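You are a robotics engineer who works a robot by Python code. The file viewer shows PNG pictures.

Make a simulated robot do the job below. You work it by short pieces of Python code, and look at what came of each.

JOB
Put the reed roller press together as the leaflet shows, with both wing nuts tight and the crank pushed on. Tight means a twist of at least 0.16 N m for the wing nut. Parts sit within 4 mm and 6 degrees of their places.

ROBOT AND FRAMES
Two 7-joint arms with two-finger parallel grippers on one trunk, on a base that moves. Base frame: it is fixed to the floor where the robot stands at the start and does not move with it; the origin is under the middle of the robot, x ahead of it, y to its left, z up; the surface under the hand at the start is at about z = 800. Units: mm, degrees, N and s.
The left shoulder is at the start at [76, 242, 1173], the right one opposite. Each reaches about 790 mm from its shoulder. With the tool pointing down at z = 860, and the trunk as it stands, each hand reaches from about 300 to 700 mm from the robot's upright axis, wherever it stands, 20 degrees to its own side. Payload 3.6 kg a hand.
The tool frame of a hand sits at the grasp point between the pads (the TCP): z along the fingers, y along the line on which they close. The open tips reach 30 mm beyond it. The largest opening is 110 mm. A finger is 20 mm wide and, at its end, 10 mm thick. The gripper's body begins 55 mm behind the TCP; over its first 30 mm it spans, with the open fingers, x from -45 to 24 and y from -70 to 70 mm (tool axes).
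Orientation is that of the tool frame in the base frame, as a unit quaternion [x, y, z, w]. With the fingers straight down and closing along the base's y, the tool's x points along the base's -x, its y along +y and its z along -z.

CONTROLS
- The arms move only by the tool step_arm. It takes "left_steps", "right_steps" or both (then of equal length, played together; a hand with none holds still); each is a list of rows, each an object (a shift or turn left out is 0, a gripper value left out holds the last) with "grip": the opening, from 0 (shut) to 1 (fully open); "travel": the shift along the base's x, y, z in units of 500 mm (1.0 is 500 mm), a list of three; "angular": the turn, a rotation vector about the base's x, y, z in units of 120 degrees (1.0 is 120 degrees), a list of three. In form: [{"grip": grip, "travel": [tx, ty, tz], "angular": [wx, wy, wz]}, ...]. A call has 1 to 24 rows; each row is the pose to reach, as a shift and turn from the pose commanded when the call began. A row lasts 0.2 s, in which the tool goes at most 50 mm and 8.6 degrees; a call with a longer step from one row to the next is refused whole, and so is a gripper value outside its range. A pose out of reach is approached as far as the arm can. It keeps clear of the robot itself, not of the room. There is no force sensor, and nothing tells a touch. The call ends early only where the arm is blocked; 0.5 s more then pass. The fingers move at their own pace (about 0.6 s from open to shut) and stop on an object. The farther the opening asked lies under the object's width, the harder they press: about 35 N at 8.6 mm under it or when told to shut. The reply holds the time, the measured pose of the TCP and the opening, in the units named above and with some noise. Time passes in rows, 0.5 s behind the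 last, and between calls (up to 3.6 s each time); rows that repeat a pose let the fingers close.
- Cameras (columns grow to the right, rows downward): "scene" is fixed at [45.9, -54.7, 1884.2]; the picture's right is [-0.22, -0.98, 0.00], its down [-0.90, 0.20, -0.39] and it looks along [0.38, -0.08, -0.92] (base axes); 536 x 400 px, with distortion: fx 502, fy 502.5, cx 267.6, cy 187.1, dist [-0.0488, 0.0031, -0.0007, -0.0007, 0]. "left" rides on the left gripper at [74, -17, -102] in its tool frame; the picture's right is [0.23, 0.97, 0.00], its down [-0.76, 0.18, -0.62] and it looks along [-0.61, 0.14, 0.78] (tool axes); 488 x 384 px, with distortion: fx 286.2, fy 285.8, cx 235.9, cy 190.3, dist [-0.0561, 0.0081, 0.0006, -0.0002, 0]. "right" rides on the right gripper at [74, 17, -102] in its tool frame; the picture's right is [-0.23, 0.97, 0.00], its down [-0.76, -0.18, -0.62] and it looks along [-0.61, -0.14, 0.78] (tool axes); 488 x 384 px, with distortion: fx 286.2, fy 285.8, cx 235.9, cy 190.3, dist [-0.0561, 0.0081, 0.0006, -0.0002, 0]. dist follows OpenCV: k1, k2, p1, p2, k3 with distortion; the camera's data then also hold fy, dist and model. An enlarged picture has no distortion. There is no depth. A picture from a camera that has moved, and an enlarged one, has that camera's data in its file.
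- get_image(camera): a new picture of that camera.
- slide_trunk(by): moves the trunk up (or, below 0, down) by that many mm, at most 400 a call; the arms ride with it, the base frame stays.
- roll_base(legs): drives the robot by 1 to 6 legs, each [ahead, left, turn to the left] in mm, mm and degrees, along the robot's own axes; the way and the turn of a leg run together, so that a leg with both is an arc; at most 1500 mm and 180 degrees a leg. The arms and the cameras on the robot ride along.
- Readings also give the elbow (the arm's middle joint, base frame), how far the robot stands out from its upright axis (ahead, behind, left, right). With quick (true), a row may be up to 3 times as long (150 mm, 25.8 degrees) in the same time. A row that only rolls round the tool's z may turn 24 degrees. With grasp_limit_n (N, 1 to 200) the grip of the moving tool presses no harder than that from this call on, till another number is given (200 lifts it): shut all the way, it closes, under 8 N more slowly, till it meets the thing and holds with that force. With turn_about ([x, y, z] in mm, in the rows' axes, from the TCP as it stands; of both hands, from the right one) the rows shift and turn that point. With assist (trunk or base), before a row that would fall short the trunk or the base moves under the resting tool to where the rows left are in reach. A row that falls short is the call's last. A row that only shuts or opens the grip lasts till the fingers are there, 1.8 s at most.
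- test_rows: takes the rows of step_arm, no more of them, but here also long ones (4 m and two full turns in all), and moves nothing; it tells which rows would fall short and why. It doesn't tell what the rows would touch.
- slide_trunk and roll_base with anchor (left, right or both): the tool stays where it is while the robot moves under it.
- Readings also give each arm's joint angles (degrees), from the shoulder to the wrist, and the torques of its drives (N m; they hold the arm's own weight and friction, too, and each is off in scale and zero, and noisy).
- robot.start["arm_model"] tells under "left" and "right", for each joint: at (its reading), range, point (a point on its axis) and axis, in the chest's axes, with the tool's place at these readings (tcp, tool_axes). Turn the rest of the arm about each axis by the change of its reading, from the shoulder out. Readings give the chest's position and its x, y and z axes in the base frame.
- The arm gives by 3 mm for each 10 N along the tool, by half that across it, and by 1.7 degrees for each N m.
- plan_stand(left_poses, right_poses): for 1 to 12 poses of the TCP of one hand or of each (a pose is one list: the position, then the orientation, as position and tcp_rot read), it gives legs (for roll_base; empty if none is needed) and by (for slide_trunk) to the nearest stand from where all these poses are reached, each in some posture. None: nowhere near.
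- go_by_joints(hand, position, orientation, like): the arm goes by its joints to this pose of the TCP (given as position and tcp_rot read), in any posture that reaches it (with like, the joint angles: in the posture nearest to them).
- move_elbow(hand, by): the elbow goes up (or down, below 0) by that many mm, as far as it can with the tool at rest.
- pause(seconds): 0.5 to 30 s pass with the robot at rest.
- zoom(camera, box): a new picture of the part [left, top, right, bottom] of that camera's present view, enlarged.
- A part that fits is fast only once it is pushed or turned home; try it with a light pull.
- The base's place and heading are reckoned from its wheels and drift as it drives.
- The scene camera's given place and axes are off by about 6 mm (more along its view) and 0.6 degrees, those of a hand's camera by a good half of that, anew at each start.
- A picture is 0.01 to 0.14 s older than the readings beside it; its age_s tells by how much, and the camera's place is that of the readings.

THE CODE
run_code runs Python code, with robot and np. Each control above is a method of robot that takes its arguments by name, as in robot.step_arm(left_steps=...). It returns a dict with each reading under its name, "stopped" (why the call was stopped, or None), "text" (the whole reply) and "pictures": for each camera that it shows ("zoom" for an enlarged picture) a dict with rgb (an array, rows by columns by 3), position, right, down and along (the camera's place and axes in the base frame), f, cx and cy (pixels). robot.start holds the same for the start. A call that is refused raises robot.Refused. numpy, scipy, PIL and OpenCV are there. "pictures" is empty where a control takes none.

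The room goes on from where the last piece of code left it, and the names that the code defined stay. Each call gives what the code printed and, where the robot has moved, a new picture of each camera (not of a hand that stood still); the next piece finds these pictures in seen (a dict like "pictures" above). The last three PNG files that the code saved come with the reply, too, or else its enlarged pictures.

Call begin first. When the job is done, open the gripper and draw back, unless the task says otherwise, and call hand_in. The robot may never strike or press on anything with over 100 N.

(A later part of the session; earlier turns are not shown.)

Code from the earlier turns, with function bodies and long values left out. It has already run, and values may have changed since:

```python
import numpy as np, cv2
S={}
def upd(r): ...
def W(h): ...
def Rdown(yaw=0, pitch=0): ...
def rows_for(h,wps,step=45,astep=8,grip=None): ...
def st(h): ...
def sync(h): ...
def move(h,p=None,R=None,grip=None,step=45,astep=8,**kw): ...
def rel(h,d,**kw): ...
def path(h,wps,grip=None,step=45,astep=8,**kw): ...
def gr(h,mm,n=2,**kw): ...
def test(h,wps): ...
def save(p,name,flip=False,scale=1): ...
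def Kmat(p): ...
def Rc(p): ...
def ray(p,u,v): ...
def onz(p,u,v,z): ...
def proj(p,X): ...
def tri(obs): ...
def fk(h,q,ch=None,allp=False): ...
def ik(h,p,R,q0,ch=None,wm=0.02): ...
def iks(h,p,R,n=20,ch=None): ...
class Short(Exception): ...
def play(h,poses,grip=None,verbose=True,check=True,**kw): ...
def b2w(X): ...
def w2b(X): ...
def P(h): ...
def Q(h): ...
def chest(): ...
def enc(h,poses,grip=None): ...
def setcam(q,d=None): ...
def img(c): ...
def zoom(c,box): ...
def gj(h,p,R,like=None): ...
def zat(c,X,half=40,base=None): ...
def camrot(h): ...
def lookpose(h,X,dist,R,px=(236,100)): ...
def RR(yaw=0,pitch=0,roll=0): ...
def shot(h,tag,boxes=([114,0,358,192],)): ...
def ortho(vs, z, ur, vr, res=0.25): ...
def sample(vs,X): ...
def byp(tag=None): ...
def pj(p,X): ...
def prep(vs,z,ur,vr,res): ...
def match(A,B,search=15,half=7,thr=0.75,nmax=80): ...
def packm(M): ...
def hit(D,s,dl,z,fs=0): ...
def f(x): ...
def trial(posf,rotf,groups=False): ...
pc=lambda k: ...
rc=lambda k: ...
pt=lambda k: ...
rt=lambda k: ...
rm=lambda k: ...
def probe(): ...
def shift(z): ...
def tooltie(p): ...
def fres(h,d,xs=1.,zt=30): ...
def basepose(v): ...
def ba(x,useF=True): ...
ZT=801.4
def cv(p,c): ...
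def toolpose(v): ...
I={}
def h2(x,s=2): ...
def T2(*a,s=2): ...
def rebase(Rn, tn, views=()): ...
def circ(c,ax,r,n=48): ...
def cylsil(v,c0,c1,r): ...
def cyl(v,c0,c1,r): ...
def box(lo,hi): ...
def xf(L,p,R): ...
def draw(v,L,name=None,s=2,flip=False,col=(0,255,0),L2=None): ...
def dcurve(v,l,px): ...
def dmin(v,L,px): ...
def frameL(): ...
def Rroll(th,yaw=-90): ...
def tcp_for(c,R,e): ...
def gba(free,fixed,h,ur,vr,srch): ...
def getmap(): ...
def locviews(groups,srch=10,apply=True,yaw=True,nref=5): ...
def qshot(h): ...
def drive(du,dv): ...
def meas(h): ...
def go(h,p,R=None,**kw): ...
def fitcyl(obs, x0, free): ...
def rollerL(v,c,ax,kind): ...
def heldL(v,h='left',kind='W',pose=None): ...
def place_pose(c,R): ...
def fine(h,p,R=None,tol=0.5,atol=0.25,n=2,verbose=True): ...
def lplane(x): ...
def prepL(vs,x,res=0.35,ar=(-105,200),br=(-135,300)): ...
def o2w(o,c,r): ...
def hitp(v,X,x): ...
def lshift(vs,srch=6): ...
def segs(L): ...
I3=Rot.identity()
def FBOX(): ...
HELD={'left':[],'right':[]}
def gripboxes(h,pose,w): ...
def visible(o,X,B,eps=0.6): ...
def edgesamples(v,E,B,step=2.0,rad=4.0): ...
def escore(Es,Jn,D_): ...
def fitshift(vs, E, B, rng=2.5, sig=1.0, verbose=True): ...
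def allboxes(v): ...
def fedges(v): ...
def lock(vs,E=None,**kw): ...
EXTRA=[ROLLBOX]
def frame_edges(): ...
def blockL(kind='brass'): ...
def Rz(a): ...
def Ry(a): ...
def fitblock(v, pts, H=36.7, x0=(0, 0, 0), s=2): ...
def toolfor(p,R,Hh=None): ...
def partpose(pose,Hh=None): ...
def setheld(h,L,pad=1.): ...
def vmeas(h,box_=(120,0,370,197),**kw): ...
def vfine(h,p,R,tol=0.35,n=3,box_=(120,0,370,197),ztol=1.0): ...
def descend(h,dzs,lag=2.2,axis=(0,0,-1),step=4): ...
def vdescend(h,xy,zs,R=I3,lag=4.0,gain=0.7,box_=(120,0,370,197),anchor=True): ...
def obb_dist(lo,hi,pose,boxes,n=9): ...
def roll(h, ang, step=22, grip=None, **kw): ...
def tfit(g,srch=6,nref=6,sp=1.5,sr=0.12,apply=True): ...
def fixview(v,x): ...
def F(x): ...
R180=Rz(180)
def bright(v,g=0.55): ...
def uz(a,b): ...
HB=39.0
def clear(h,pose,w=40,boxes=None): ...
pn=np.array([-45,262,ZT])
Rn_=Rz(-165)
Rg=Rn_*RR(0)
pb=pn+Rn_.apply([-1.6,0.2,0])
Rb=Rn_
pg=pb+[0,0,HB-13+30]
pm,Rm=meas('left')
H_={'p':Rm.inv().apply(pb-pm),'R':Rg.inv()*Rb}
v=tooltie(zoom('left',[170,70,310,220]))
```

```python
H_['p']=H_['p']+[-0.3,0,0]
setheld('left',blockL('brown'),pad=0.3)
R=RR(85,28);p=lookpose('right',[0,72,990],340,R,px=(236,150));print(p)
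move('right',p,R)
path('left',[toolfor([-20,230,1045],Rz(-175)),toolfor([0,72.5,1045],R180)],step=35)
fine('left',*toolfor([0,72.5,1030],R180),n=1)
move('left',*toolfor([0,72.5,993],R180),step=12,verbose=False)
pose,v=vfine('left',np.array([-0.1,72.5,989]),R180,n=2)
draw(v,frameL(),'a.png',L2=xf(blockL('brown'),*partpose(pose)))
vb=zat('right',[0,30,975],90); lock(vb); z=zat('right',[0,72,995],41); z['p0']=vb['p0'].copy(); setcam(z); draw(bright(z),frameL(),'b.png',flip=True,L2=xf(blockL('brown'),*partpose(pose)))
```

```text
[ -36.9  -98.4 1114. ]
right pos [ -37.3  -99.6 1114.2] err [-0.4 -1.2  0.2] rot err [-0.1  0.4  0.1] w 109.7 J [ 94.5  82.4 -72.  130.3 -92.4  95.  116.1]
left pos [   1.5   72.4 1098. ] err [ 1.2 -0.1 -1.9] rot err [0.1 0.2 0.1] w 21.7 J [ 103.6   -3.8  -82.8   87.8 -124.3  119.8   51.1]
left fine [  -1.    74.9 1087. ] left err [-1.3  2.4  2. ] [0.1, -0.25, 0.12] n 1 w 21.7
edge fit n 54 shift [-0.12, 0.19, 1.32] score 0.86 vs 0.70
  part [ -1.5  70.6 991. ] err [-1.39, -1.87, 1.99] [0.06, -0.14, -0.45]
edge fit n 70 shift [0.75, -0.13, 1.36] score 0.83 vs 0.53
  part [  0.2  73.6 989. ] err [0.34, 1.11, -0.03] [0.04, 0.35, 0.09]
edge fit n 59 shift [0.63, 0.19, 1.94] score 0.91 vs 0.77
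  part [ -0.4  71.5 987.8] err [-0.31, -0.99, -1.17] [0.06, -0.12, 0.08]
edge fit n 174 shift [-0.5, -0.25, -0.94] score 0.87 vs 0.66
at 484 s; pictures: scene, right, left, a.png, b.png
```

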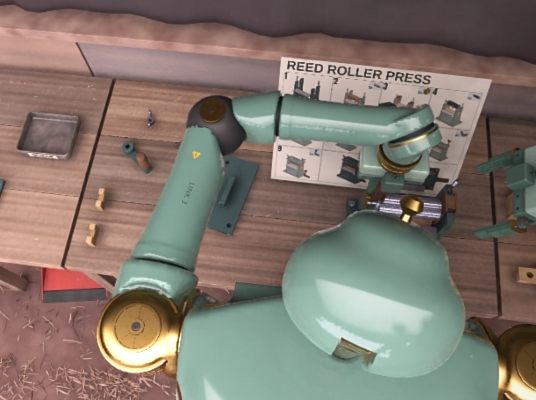

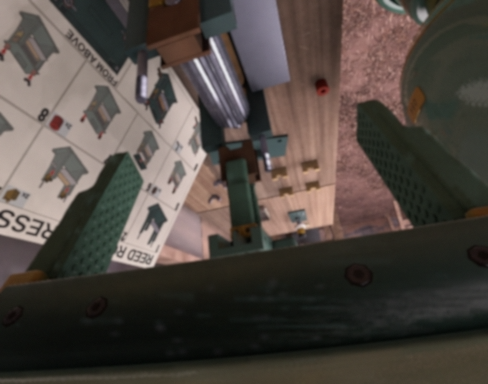

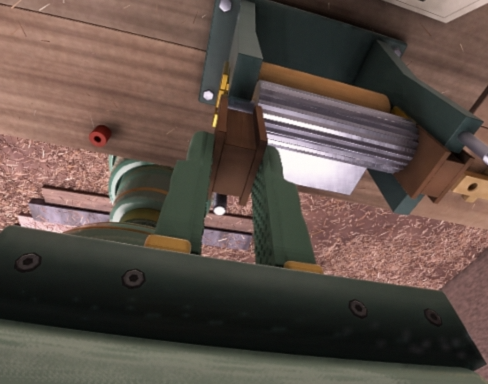

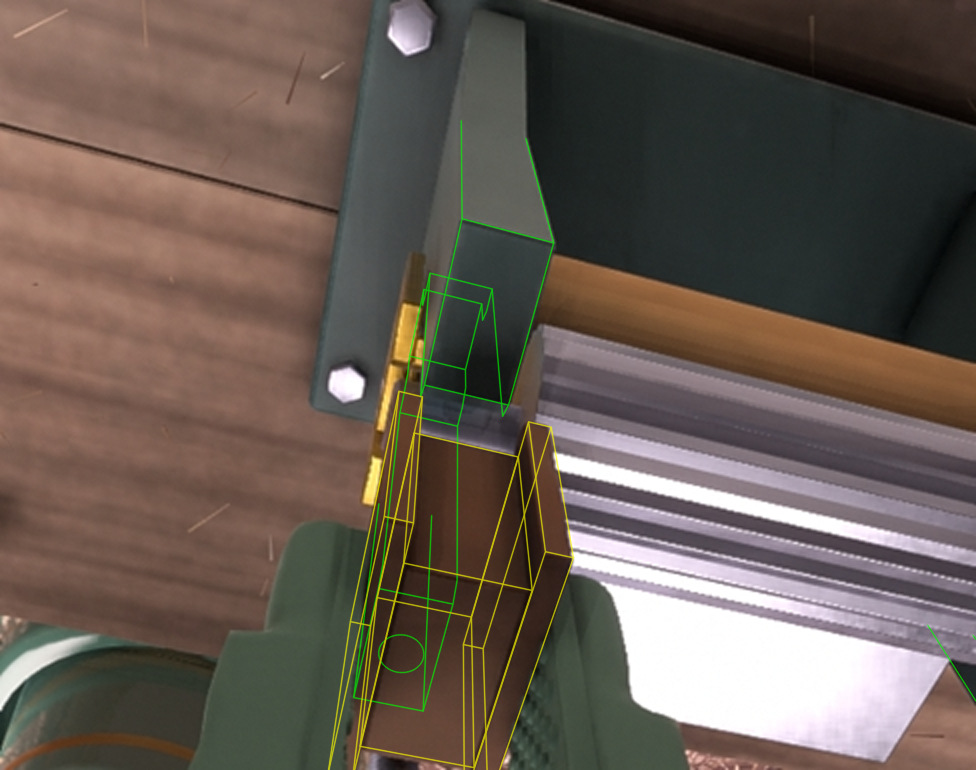

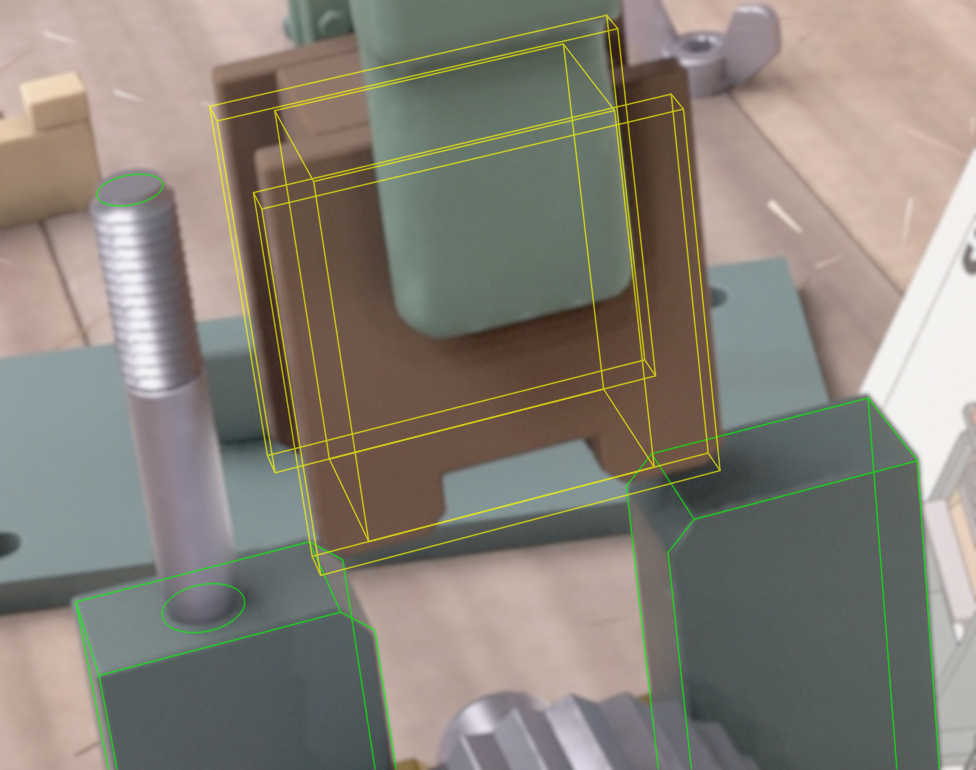

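```python
H_['p']=H_['p']+[0.7,0,-1.3]
pose,v=vdescend('left',(-0.1,72.5),[987,985,983,981,978,975,971],R=R180,gain=0.55,lag=3)
z=zat('right',[0,72,985],41); lock(z); draw(bright(z),frameL(),'b.png',flip=True,L2=xf(blockL('brown'),*partpose(pose)))
```

```text
z 987.0 part [  0.2  72.4 987.3] rot [ 0.1 -0.1  0.1] dT [ 0.2 -0.2  0.2  0.2  0.   0.   0.1]
  z 985.0 part [  0.3  72.9 985.3] rot [ 0.  -0.1  0.1] dT [-0.1 -0.6  0.1 -0.1 -0.   0.   0. ]
  z 983.0 part [ -0.2  72.6 982.4] rot [ 0.  -0.1  0.1] dT [ 0.2  0.2  0.2  0.3 -0.   0.   0. ]
  z 981.0 part [ -0.3  72.  980.7] rot [ 0.1 -0.1  0.1] dT [ 0.4 -0.4  0.5  0.  -0.  -0.   0. ]
  z 978.0 part [ -0.3  71.6 979.1] rot [ 0.1 -0.1  0.1] dT [-0.2 -0.3 -0.  -0.4 -0.   0.   0. ]
  z 975.0 part [  0.3  72.7 976.5] rot [ 0.  -0.1  0.1] dT [ 0.2  0.2 -0.2 -0.2 -0.1  0.3  0.1]
  z 971.0 part [  0.   72.7 972.5] rot [-0.1 -0.1  0.1] dT [-0.1  0.6 -0.6  0.  -0.1  0.5  0. ]
edge fit n 103 shift [-1.0, -1.63, -0.06] score 0.89 vs 0.38
at 494 s; pictures: scene, left, b.png
```

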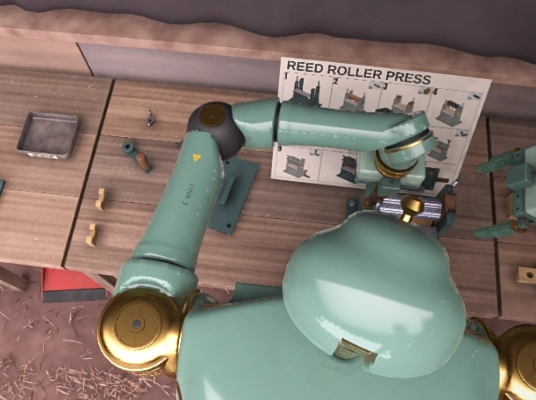

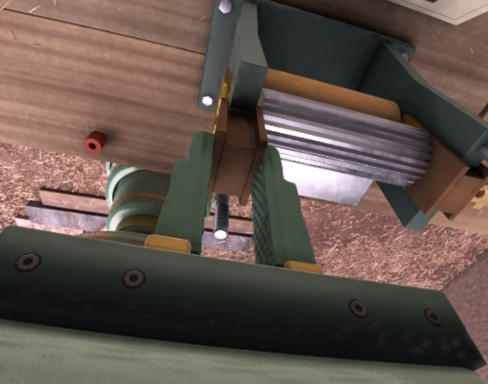

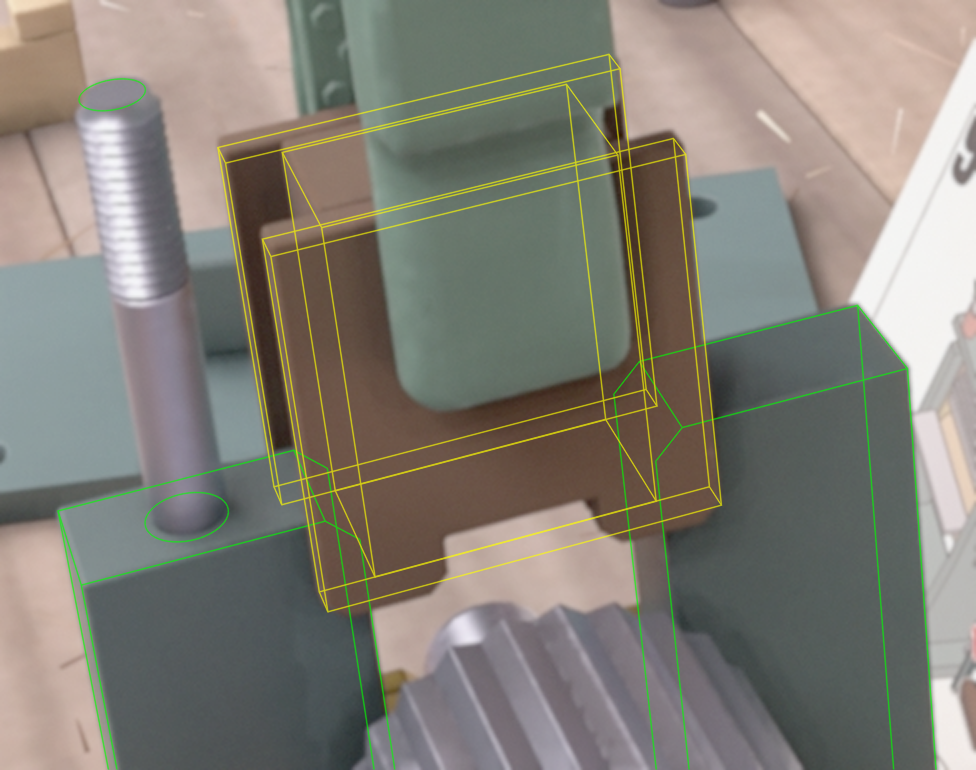

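```python
pose,v=vdescend('left',(0,72.5),[967,962,956,952,949,946.5,944.5],R=R180,gain=0.4,anchor=False,lag=3)
zc=partpose(pose)[0][2]
if zc<951.5:
    rel('left',[0,0,2.0],verbose=False); gr('left',34,n=3,verbose=False)
    rel('left',[0,0,25],step=10,verbose=False); rel('left',[0,0,80],step=30); HELD['left']=[]
    EXTRA.append((np.array([0,72.5,947]),I3,np.array([-20,-11.5,0]),np.array([20,11.5,43])))
z=zat('right',[0,72,975],41); lock(z); draw(bright(z),frameL(),'b.png',flip=True,L2=xf(blockL('brown'),np.array([0,72.5,950.6]),I3))
```

```text
z 967.0 part [  0.4  72.7 967.8] rot [-0.1 -0.1  0.1] dT [ 0.3 -0.4 -0.2 -0.1  0.1  0.1  0. ]
  z 962.0 part [  0.4  72.9 963.4] rot [-0.1 -0.1  0.1] dT [ 0.8 -0.9 -0.1  0.2  0.2  0.1  0. ]
  z 956.0 part [ -0.5  72.8 956.6] rot [-0.1 -0.2  0.1] dT [-0.1 -1.4 -0.2  0.6  0.3  0.2  0. ]
  z 952.0 part [ -0.4  72.8 953.4] rot [-0.1 -0.2  0.2] dT [-0.6 -1.4 -0.3  0.6  0.5  0.3  0. ]
  z 949.0 part [ -0.7  72.2 950. ] rot [ 0.1 -0.2  0.1] dT [-0.7 -2.6  0.5  0.8  0.5 -0.2  0. ]
  z 946.5 part [ -0.3  72.9 950.1] rot [-0.  -0.2  0.1] dT [-1.1 -2.2 -0.9  0.5  0.6 -0.1 -0. ]
  blocked
left pos [  -1.1   73.6 1107.8] err [-0.5  1.7  1. ] rot err [-0.2 -0.   0. ] w 33.9 J [ 104.5   -3.6  -82.2   88.4 -124.1  120.3   51.3]
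edge fit n 107 shift [-1.0, -1.5, 0.25] score 0.91 vs 0.45
at 506 s; pictures: scene, left, b.png
```

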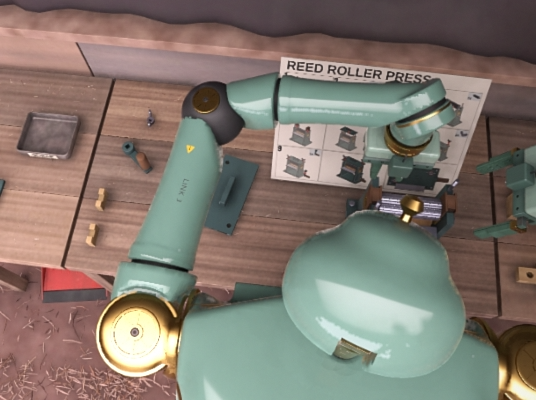

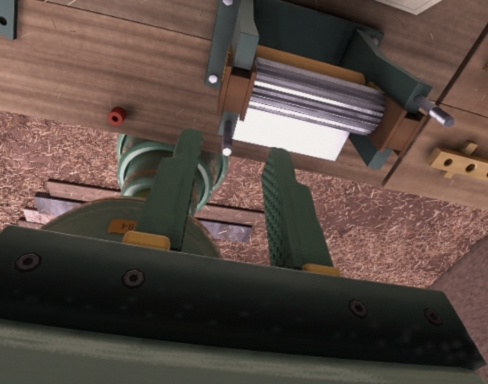

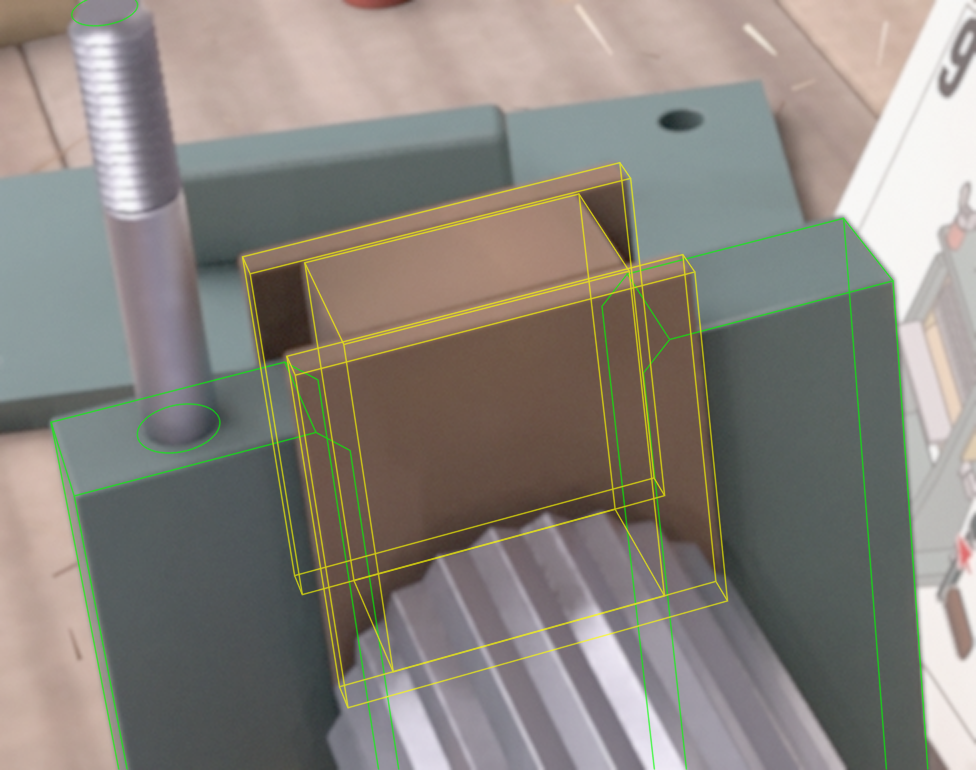

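```python
R=RR(-120,-5);p=lookpose('left',[30,392,805],330,R);print(p)
path('left',[([0,300,1100],RR(-150,0)),(p,R)],grip=1.0)
g=qshot('left'); x=tfit(g); I['p1']=zoom('left',[114,0,358,192]); fixview(I['p1'],x); save(I['p1'],'a.png',scale=2)
R=RR(-200,5);p=lookpose('left',[30,392,805],330,R);print(p,clear('left',(p,R),110))
move('left',p,R)
g=qshot('left'); x=tfit(g); I['p2']=zoom('left',[114,0,358,192]); fixview(I['p2'],x); save(I['p2'],'b.png',scale=2)
```

```text
[  32.9  416.3 1014. ]
left pos [  35.7  416.5 1013.9] err [ 2.8  0.2 -0.1] rot err [-0.3 -0.2  0.2] w 110.2 J [  88.4   55.3  -81.4  119.9 -137.9  118.3   83.2]
tfit n 39 [1.33, 0.61, 0.08, 0.02, -0.06, -0.04] med 0.15 inl 26
[  88.3  381.  1007. ] {'rail': 121.7, 'motor': 162.9, 'body': 122.4, 'cam': 77.8, 'fing': 101.5, 'fing2': 145.9, 'wrist': 126.6}
left pos [  88.4  381.6 1007.3] err [0.2 0.5 0.3] rot err [-0.4  0.   0.1] w 110.2 J [  97.4   43.   -93.3   99.9 -122.8  110.4    0.5]
tfit n 34 [0.73, 0.49, 0.23, 0.02, -0.01, -0.07] med 0.12 inl 26
at 513 s; pictures: scene, left, a.png, b.png
```

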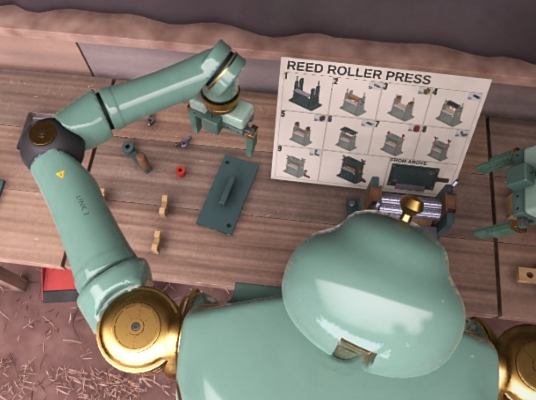

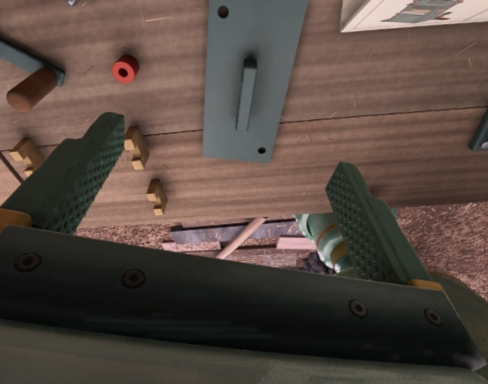

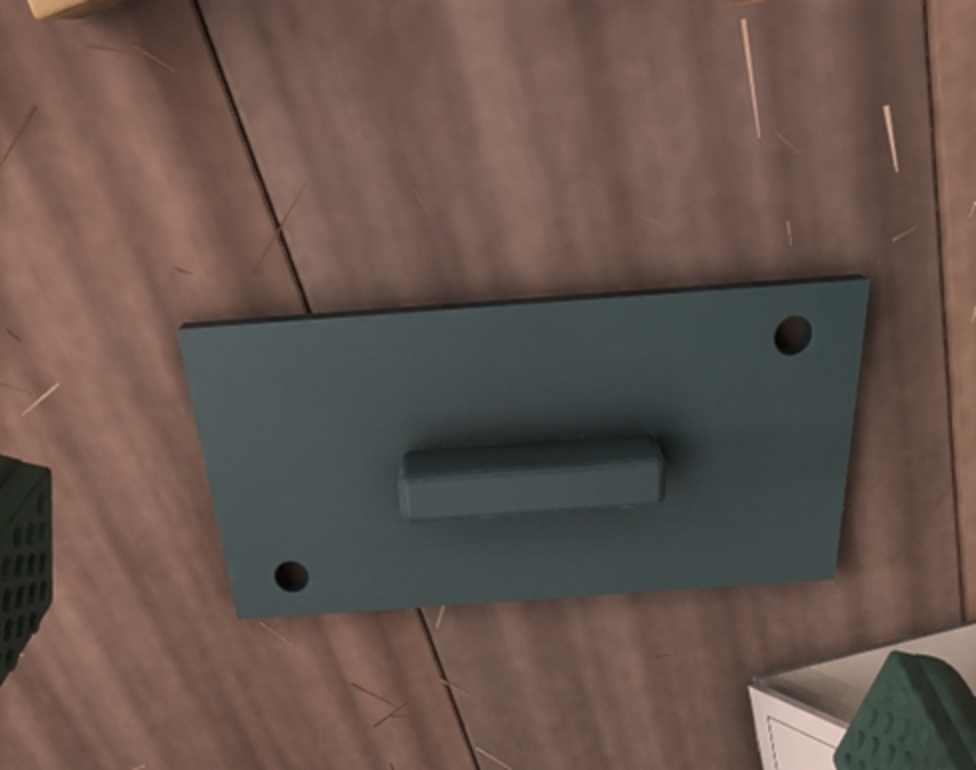

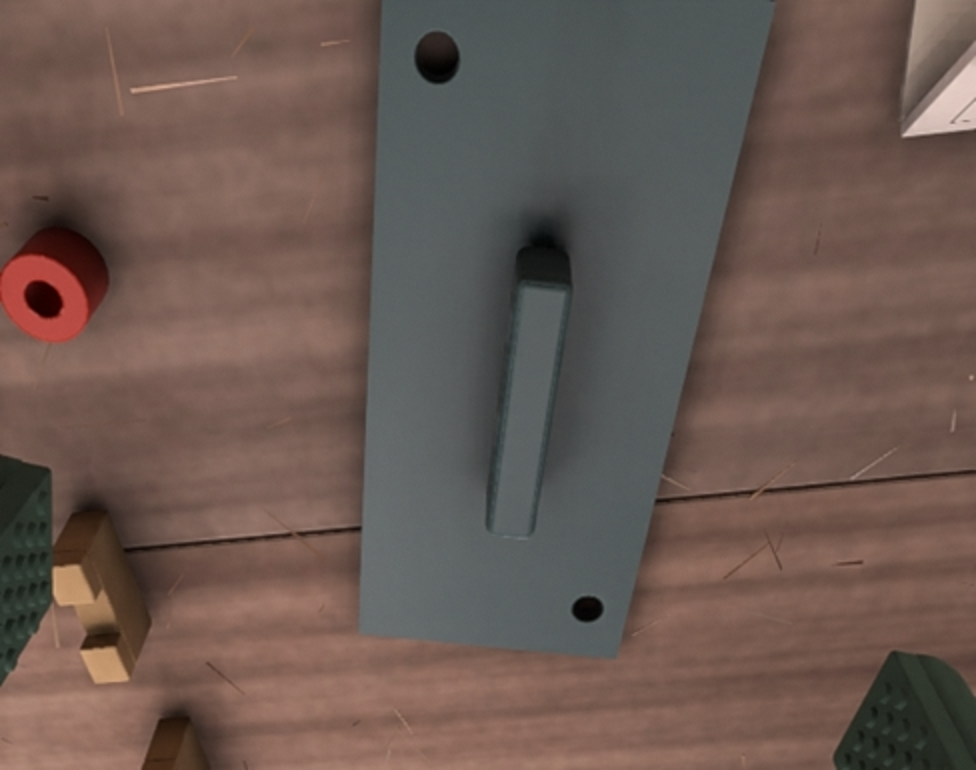

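```python
PP={'holeRear':((793,335),(437,57)),'holeFront':((291.5,576),(587.5,609)),'cFL':((179,329),(359,632)),'cFR':((238,619),(617,659)),'hdl rear-right':((663,499),(571,289)),'hdl front-right':((405,520),(533,538)),'hdl rear-left':((661,452),(517,284))}
XX={}
for k,(a,b) in PP.items(): XX[k]=T2(('p1',*a),('p2',*b)); print(k,*XX[k])
hr,hf=XX['holeRear'][0],XX['holeFront'][0]; print(np.linalg.norm(hr-hf),np.hypot(60,145))
pc=(hr+hf)/2; d=hr-hf; yawP=np.degrees(np.arctan2(d[1],d[0])-np.arctan2(145,-60)); print(pc,yawP)
Rpl=Rz(yawP)
for k in XX: print(k,Rpl.inv().apply(XX[k][0]-pc))
```

```text
holeRear [120.1 392.1 808.4] [0.02, 0.02]
holeFront [-34.2 366.6 808.2] [0.14, 0.14]
cFL [-35.6 440.8 808.4] [0.17, 0.17]
cFR [-55.3 358.  808. ] [0.21, 0.21]
hdl rear-right [ 75.4 366.4 831.8] [0.96, 0.96]
hdl front-right [  7.5 380.9 830. ] [0.48, 0.48]
hdl rear-left [ 77.5 378.9 831. ] [0.89, 0.89]
156.4137798903586 156.92354826475216
[ 43.  379.4 808.3] -103.07520900874847
holeRear [-29.9  72.3   0.1]
holeFront [ 29.9 -72.3  -0.1]
cFL [-42.1 -90.4   0.1]
cFR [ 43.1 -90.9  -0.3]
hdl rear-right [ 5.3 34.5 23.5]
hdl front-right [  6.6 -34.9  21.7]
hdl rear-left [-7.4 33.7 22.7]
at 513 s; pictures: none, as the robot has not moved
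```

```python
def plateL():
    L=box((-42.6,-90.6,0),(42.6,90.6,6.9))+box((-6.2,-35,6.9),(6.2,35,29.5))
    for c in ((-29.9,72.3),(29.9,-72.3)): L.append(circ([c[0],c[1],6.9],[0,0,1],5))
    return L
pb=np.array([pc[0],pc[1],ZT]);Rb=Rpl;Rg=Rb*RR(-90);pg=pb+[0,0,6.9+4+30]
draw(I['p1'],xf(plateL(),pb,Rb),'a.png')
print(clear('left',(pg,Rg),30))
move('left',pg+[0,0,45],Rg,grip=34/110); fine('left',pg+[-1,-0.5,30],Rg,n=1)
v=zoom('left',[110,0,370,205]); draw(v,xf(plateL(),pb,Rb),'b.png')
```

```text
{'rail': 79.5, 'motor': 119.8, 'body': 83.0, 'cam': 63.4, 'fing': 65.5, 'fing2': 97.5, 'wrist': 92.0}
left pos [ 42.1 380.6 887.4] err [-0.9  1.3  0.1] rot err [-0.1 -0.   0.1] w 34.2 J [  79.8   47.9  -93.7  109.8 -134.7   93.9   22.3]
left fine [ 42.3 377.  872.6] left err [ 0.3 -1.9  0.3] [-0.22, 0.09, 0.1] n 1 w 34.2
at 516 s; pictures: scene, left, a.png, b.png
```

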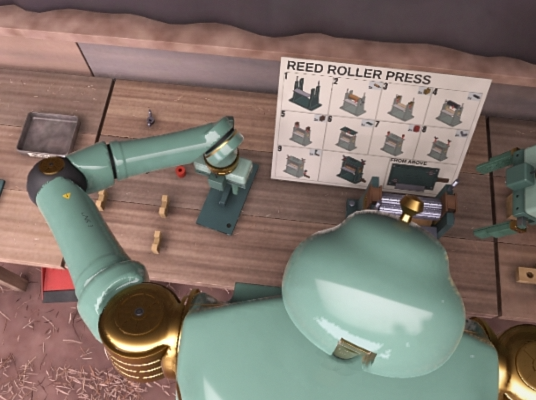

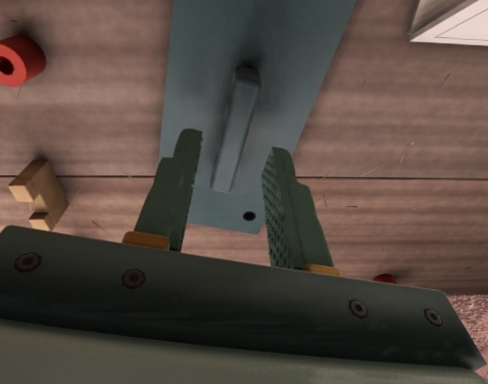

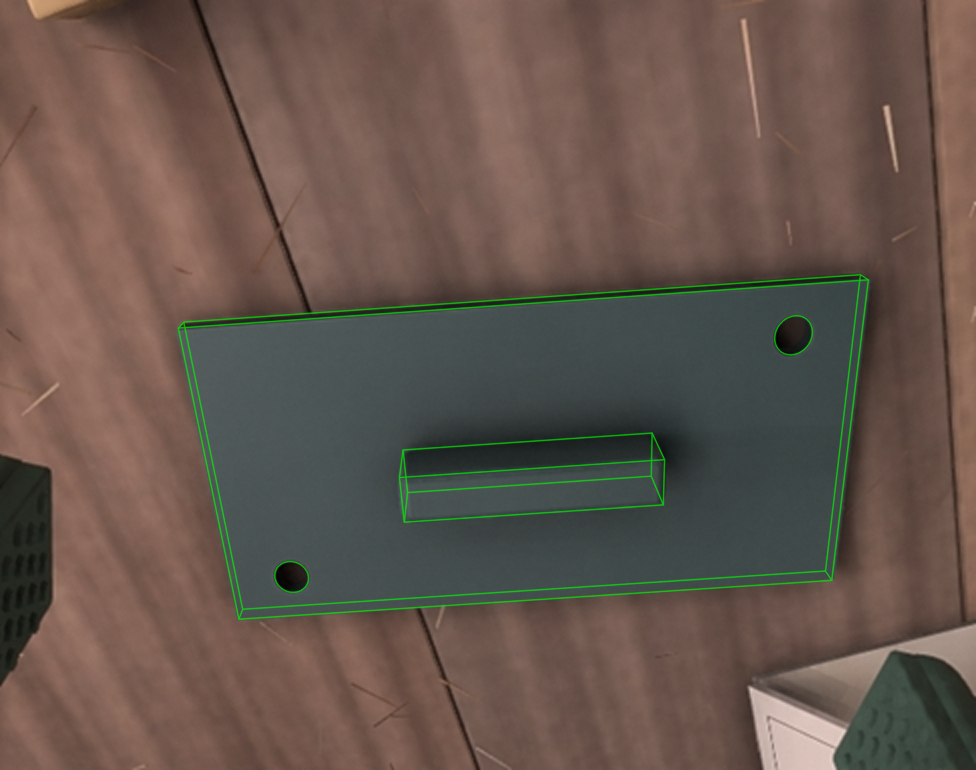

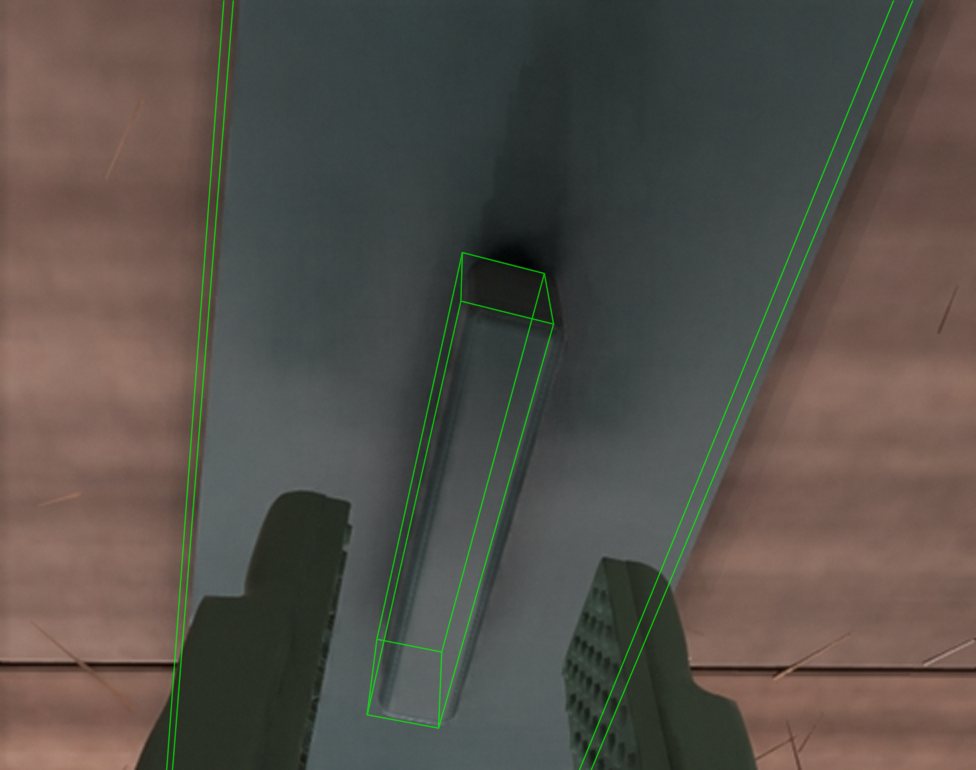

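```python
dd=Rg.apply([-0.3,1.8,0]); pb=pb+dd; pg=pg+dd
move('left',pg+[0,0,4],Rg,step=12,verbose=False); fine('left',pg,Rg,n=2)
I['p3']=tooltie(zoom('left',[130,20,370,260]))
gr('left',0,n=4); pm,Rm=meas('left')
H_={'p':Rm.inv().apply(pb-pm),'R':Rg.inv()*Rb}; H_['p'][1]=0; print(H_['p'])
rel('left',[0,0,20],step=7); rel('left',[0,0,50],step=20); upd(robot.pause(seconds=0.5))
v=tooltie(zoom('left',[100,0,400,260])); I['t7']=v; draw(bright(v,0.7),xf(plateL(),H_['p'],H_['R']),'a.png')
draw(bright(I['p3'],0.7),xf(plateL(),H_['p'],H_['R']),'b.png')
```

```text
left fine [ 42.3 377.6 841.4] left err [ 0.  -0.1 -0.9] [0.21, -0.11, 0.32] n 2 w 34.2
left pos [ 41.4 377.3 841.9] err [-0.9 -0.3  0.5] rot err [-0.4 -0.1  0. ] w 13.7 J [  74.4   45.6  -94.7  105.6 -137.6   88.6   24.2]
[ 0.6  0.  40.7]
left pos [ 41.4 377.6 862.4] err [-0.9 -0.   1. ] rot err [-0.6  0.1  0. ] w 13.7 J [  76.5   46.7  -94.1  107.7 -136.5   90.9   23.6]
left pos [ 42.5 376.2 911.2] err [ 0.2 -1.4 -0.2] rot err [-0.6  0.1  0. ] w 13.7 J [  82.3   48.1  -92.5  111.7 -133.7   97.    22. ]
at 524 s; pictures: scene, left, a.png, b.png
```

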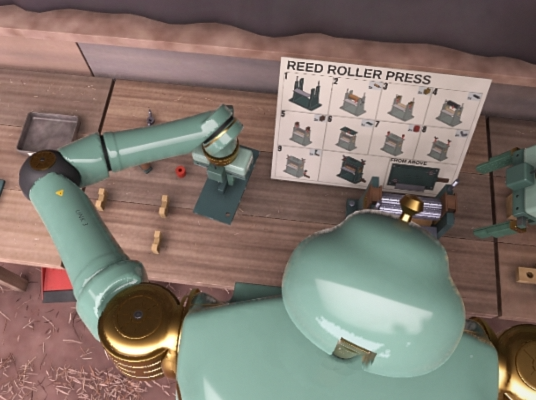

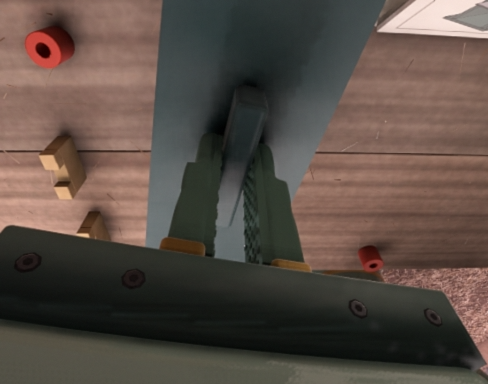

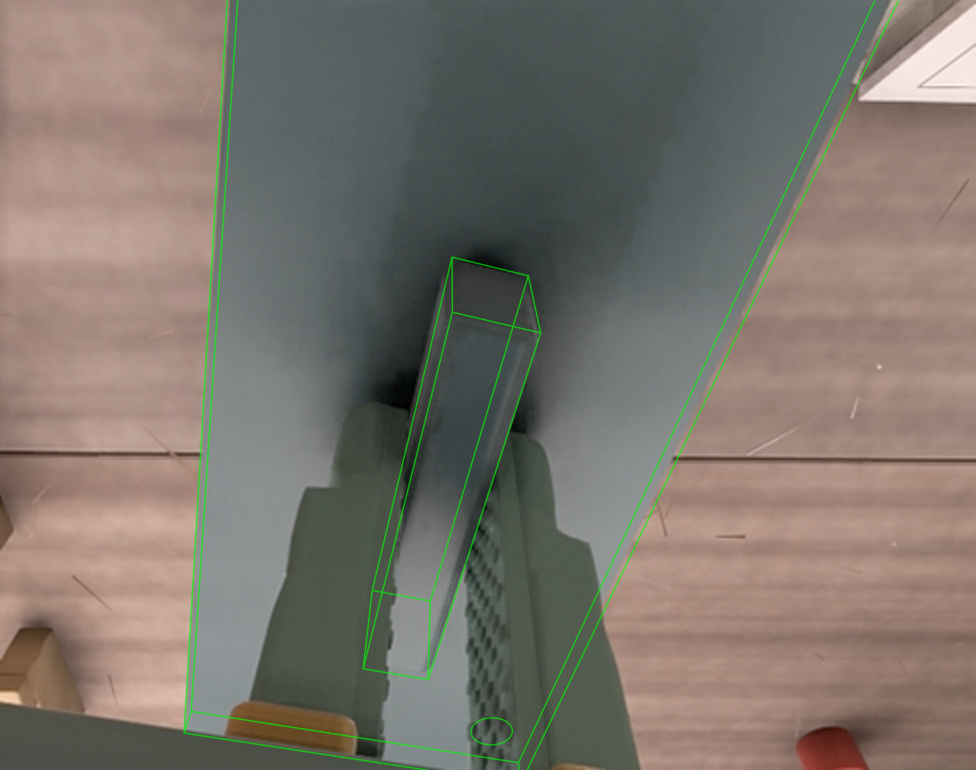

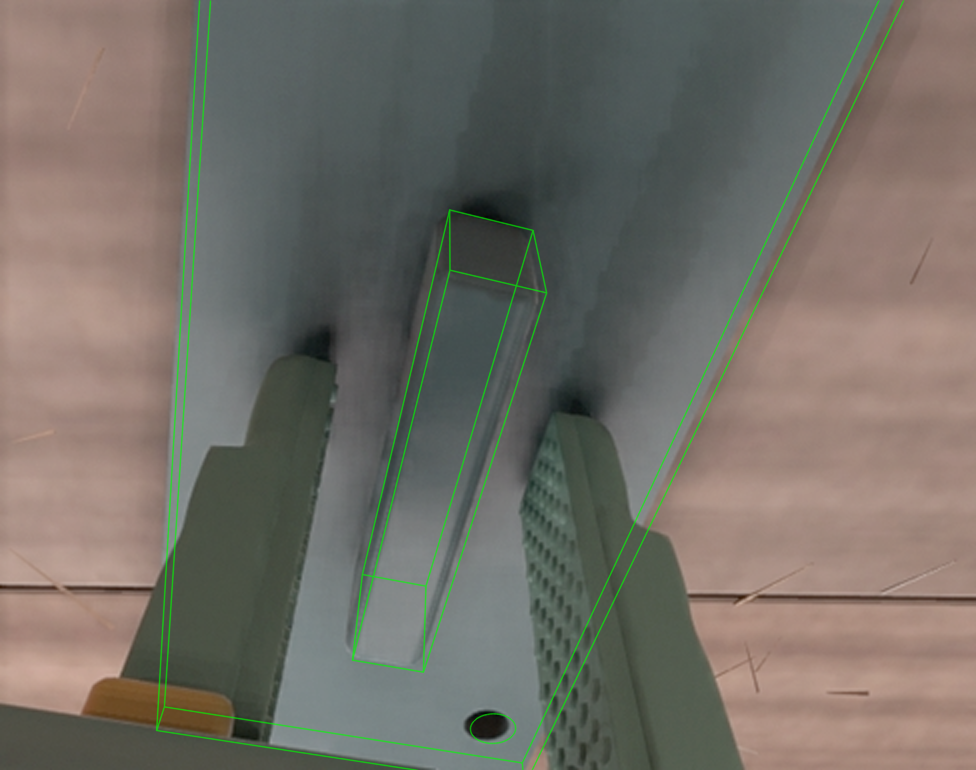

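```python
H_['p']=H_['p']+[0.3,-0.2,0.6]
R=RR(70,12);p=lookpose('right',[10,-30,1010],330,R,px=(236,140));print(p,clear('right',(p,R),110))
move('right',p,R)
X=np.vstack(xf(box((-43,-91,0),(43,91,7)),H_['p'],H_['R'])); HELD['left']=[(X.min(0)-1,X.max(0)+1)]
print(clear('left',toolfor([0,0,989],I3),14))
path('left',[toolfor([0,370,1060],Rb),toolfor([-30,250,1065],Rz(-40)),toolfor([0,0,1065],I3)],step=30)
fine('left',*toolfor([0,0,1055],I3),n=1)
move('left',*toolfor([0,0,1039],I3),step=8,verbose=False); pose=fine('left',*toolfor([0,0,1037],I3),n=1)
vb=zat('right',[0,-20,1000],110); lock(vb); draw(bright(vb,0.7),frameL(),'b.png',flip=True,L2=xf(plateL(),*partpose(pose)))
```

```text
[ -47.5 -133.9 1176.9] {'rail': 150.7, 'motor': 191.5, 'body': 162.7, 'cam': 196.6, 'fing': 173.3, 'fing2': 125.7, 'wrist': 203.5}
right pos [ -49.7 -133.8 1178.8] err [-2.1  0.1  1.9] rot err [0.2 0.1 0.3] w 109.7 J [ 107.6   77.5  -67.8  128.8 -108.4  126.6  123. ]
{'rail': 72.8, 'motor': 63.3, 'body': 90.2, 'cam': 92.3, 'fing': 34.3, 'fing2': 34.3, 'wrist': 130.5}
left pos [  -0.2    0.3 1105.2] err [-0.4  1.2 -1.1] rot err [-0.2 -0.4 -0.1] w 13.7 J [ 100.2  -18.8  -77.6   70.  -136.6  126.8  133.2]
left fine [   0.2   -0.9 1097.6] left err [ 0.  -0.   1.3] [0.29, 0.06, -0.2] n 1 w 13.7
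left fine [   0.7   -1.5 1078.3] left err [ 0.5 -0.6 -0. ] [-0.26, 0.06, -0.09] n 1 w 13.7
edge fit n 190 shift [0.62, -1.26, -0.11] score 0.81 vs 0.45
at 537 s; pictures: scene, right, left, b.png
```

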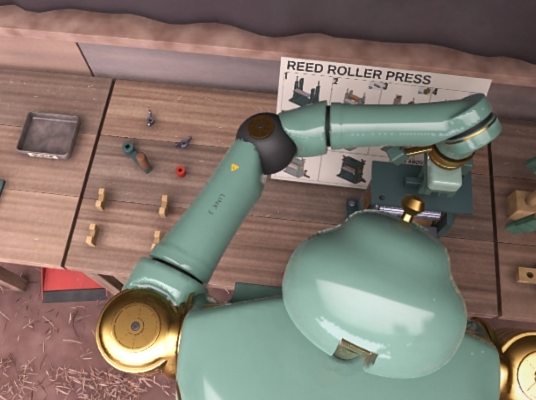

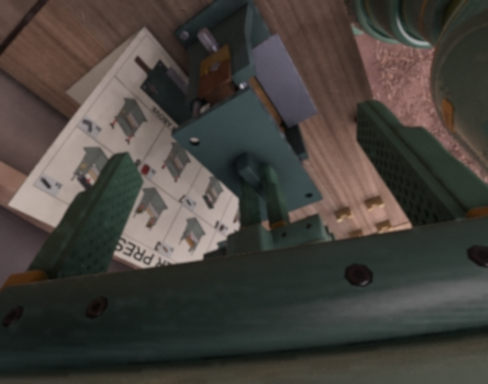

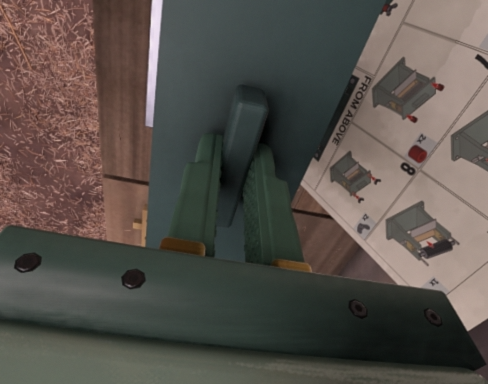

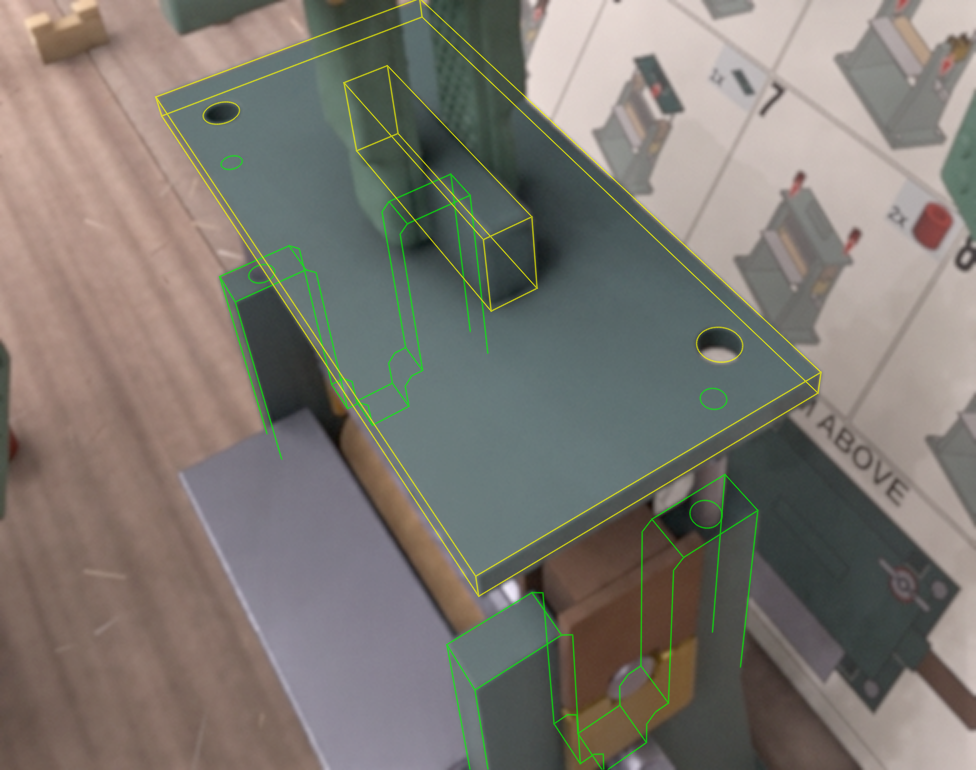

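```python
Ml=lshift([zoom('left',[320,40,488,172]),zoom('left',[310,130,488,270])])
def plate_edges(pp):
    L=[box((-42.6,-90.6,0),(42.6,90.6,6.9))[i] for i in (0,1)]+[circ([c[0],c[1],6.9],[0,0,1],5,16) for c in ((-29.9,72.3),(29.9,-72.3))]
    return segs(xf(L,*pp))
def pmeas(show=None):
    upd(robot.pause(seconds=0.7)); pose=meas('left'); pp=partpose(pose)
    vb=zat('right',[0,-10,1005],100); lock(vb,verbose=False)
    B=gripboxes('left',pose,W('left'))[:3]+gripboxes('right',toolpose(vb),W('right'))+[(pp[0],pp[1],np.array([-42.6,-90.6,0]),np.array([42.6,90.6,6.9]))]
    d,_=fitshift([vb],plate_edges(pp),B,verbose=False)
    print('  plate read',pp[0],'seen',pp[0]+d,'rot',np.degrees(pp[1].as_rotvec()).round(2).tolist(),'T',np.array(S['left_joint torques']))
    if show: draw(bright(vb,0.7),frameL(),show,flip=True,L2=xf(plateL(),pp[0]+d,pp[1]))
    return pp[0]+d,pp[1],pose
p,R_,pose=pmeas()
for z in (1031,1028):
    rel('left',np.r_[-p[:2]*0.6,z-p[2]],step=4,verbose=False); p,R_,pose=pmeas('a.png')
```

```text
15 [-0.02, 1.86, 0.44]; 8 [0.22, 2.16, 0.48]; 20 [0.42, 1.75, 0.91]; 
  plate read [   0.5   -0.8 1036.9] seen [   0.4   -1.3 1037. ] rot [-0.26, 0.06, -0.09] T [15.  -0.8  9.2  0.8  0.  -0.1 -0.1]
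  plate read [   0.3   -0.5 1030.5] seen [  -0.1   -1.1 1030.8] rot [-0.23, 0.07, -0.07] T [15.6 -1.1  9.3  0.9  0.  -0.1 -0.1]
  plate read [  -0.2   -0.4 1027.4] seen [   0.1   -0.9 1027.5] rot [-0.24, 0.07, -0.06] T [15.4 -0.7  9.2  1.4 -0.  -0.1  0. ]
at 541 s; pictures: scene, left, a.png
```

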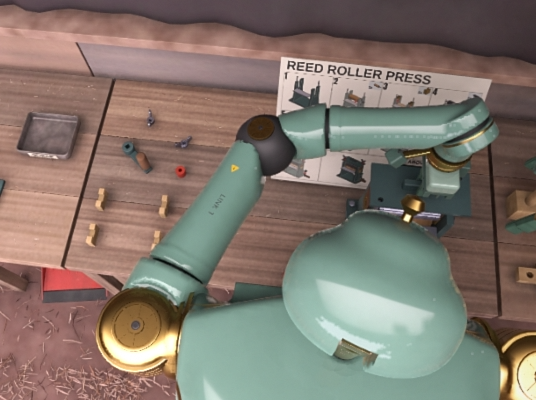

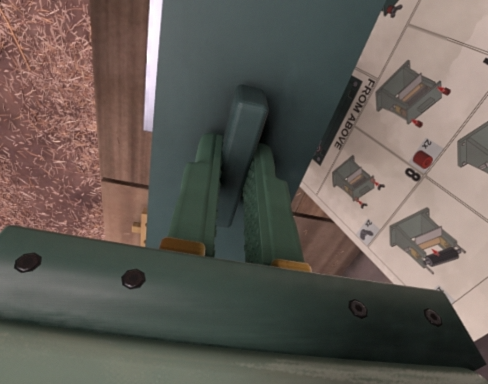

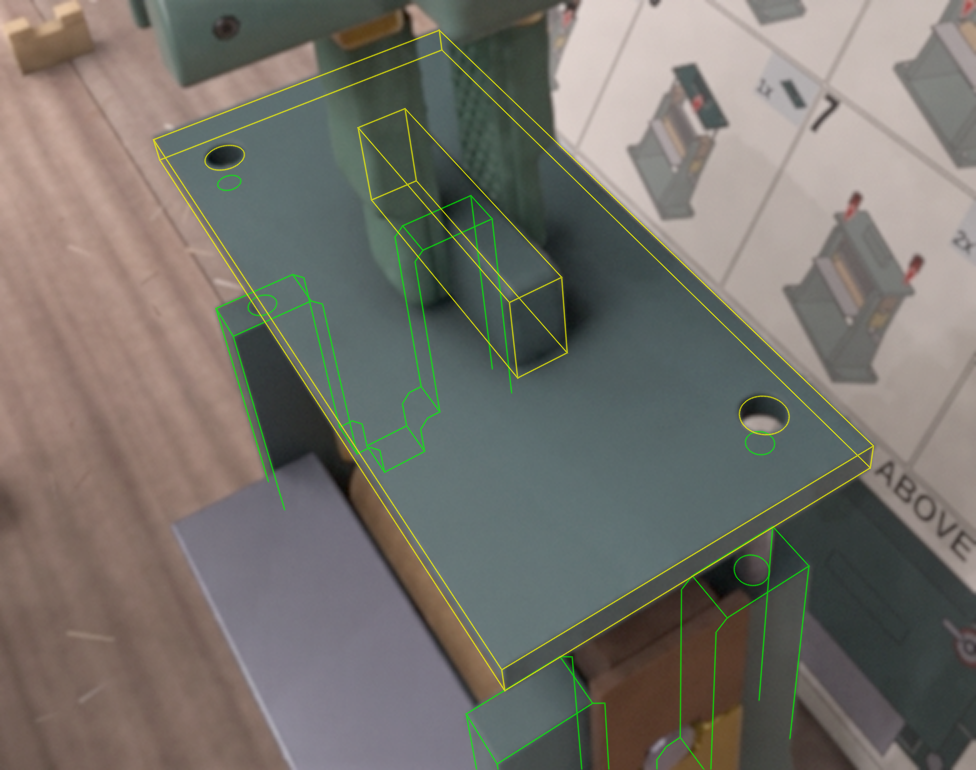

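```python
zc=p[2]
for z in (1025.5,1023.5,1021.5,1019,1016):
    rel('left',np.r_[(np.array([0,-0.5])-p[:2])*0.4,z-zc],step=4,verbose=False); zc=z; p,R_,pose=pmeas('a.png')
    if p[2]-z>2.6: print('blocked'); break
z=zat('right',[30,-72,1025],41); save(bright(z,0.7),'b.png',flip=True,scale=2)
```

```text
plate read [   0.1   -1.  1026.5] seen [  -0.2   -1.5 1026. ] rot [-0.23, 0.04, -0.14] T [15.3 -0.5  8.8  1.2 -0.1 -0.  -0. ]
  plate read [  -0.5   -0.1 1025. ] seen [  -0.7   -1.2 1024.6] rot [-0.2, 0.07, -0.12] T [15.1 -1.5  9.2  1.2  0.  -0.1 -0. ]
  plate read [   0.5    1.  1022.8] seen [   0.2   -1.1 1022. ] rot [-0.2, 0.08, -0.09] T [15.4 -0.6  9.1  1.5  0.1 -0.1 -0.1]
  plate read [   0.5   -0.8 1019.2] seen [  -0.3   -0.9 1019.6] rot [-0.2, 0.07, -0.09] T [15.1 -1.6  9.2  1.4 -0.  -0.1 -0. ]
  plate read [  -0.1    0.7 1018. ] seen [   0.1   -0.5 1017.3] rot [-0.23, 0.03, -0.14] T [15.3 -1.   8.7  1.2  0.  -0.1 -0. ]
at 547 s; pictures: scene, left, a.png, b.png
```

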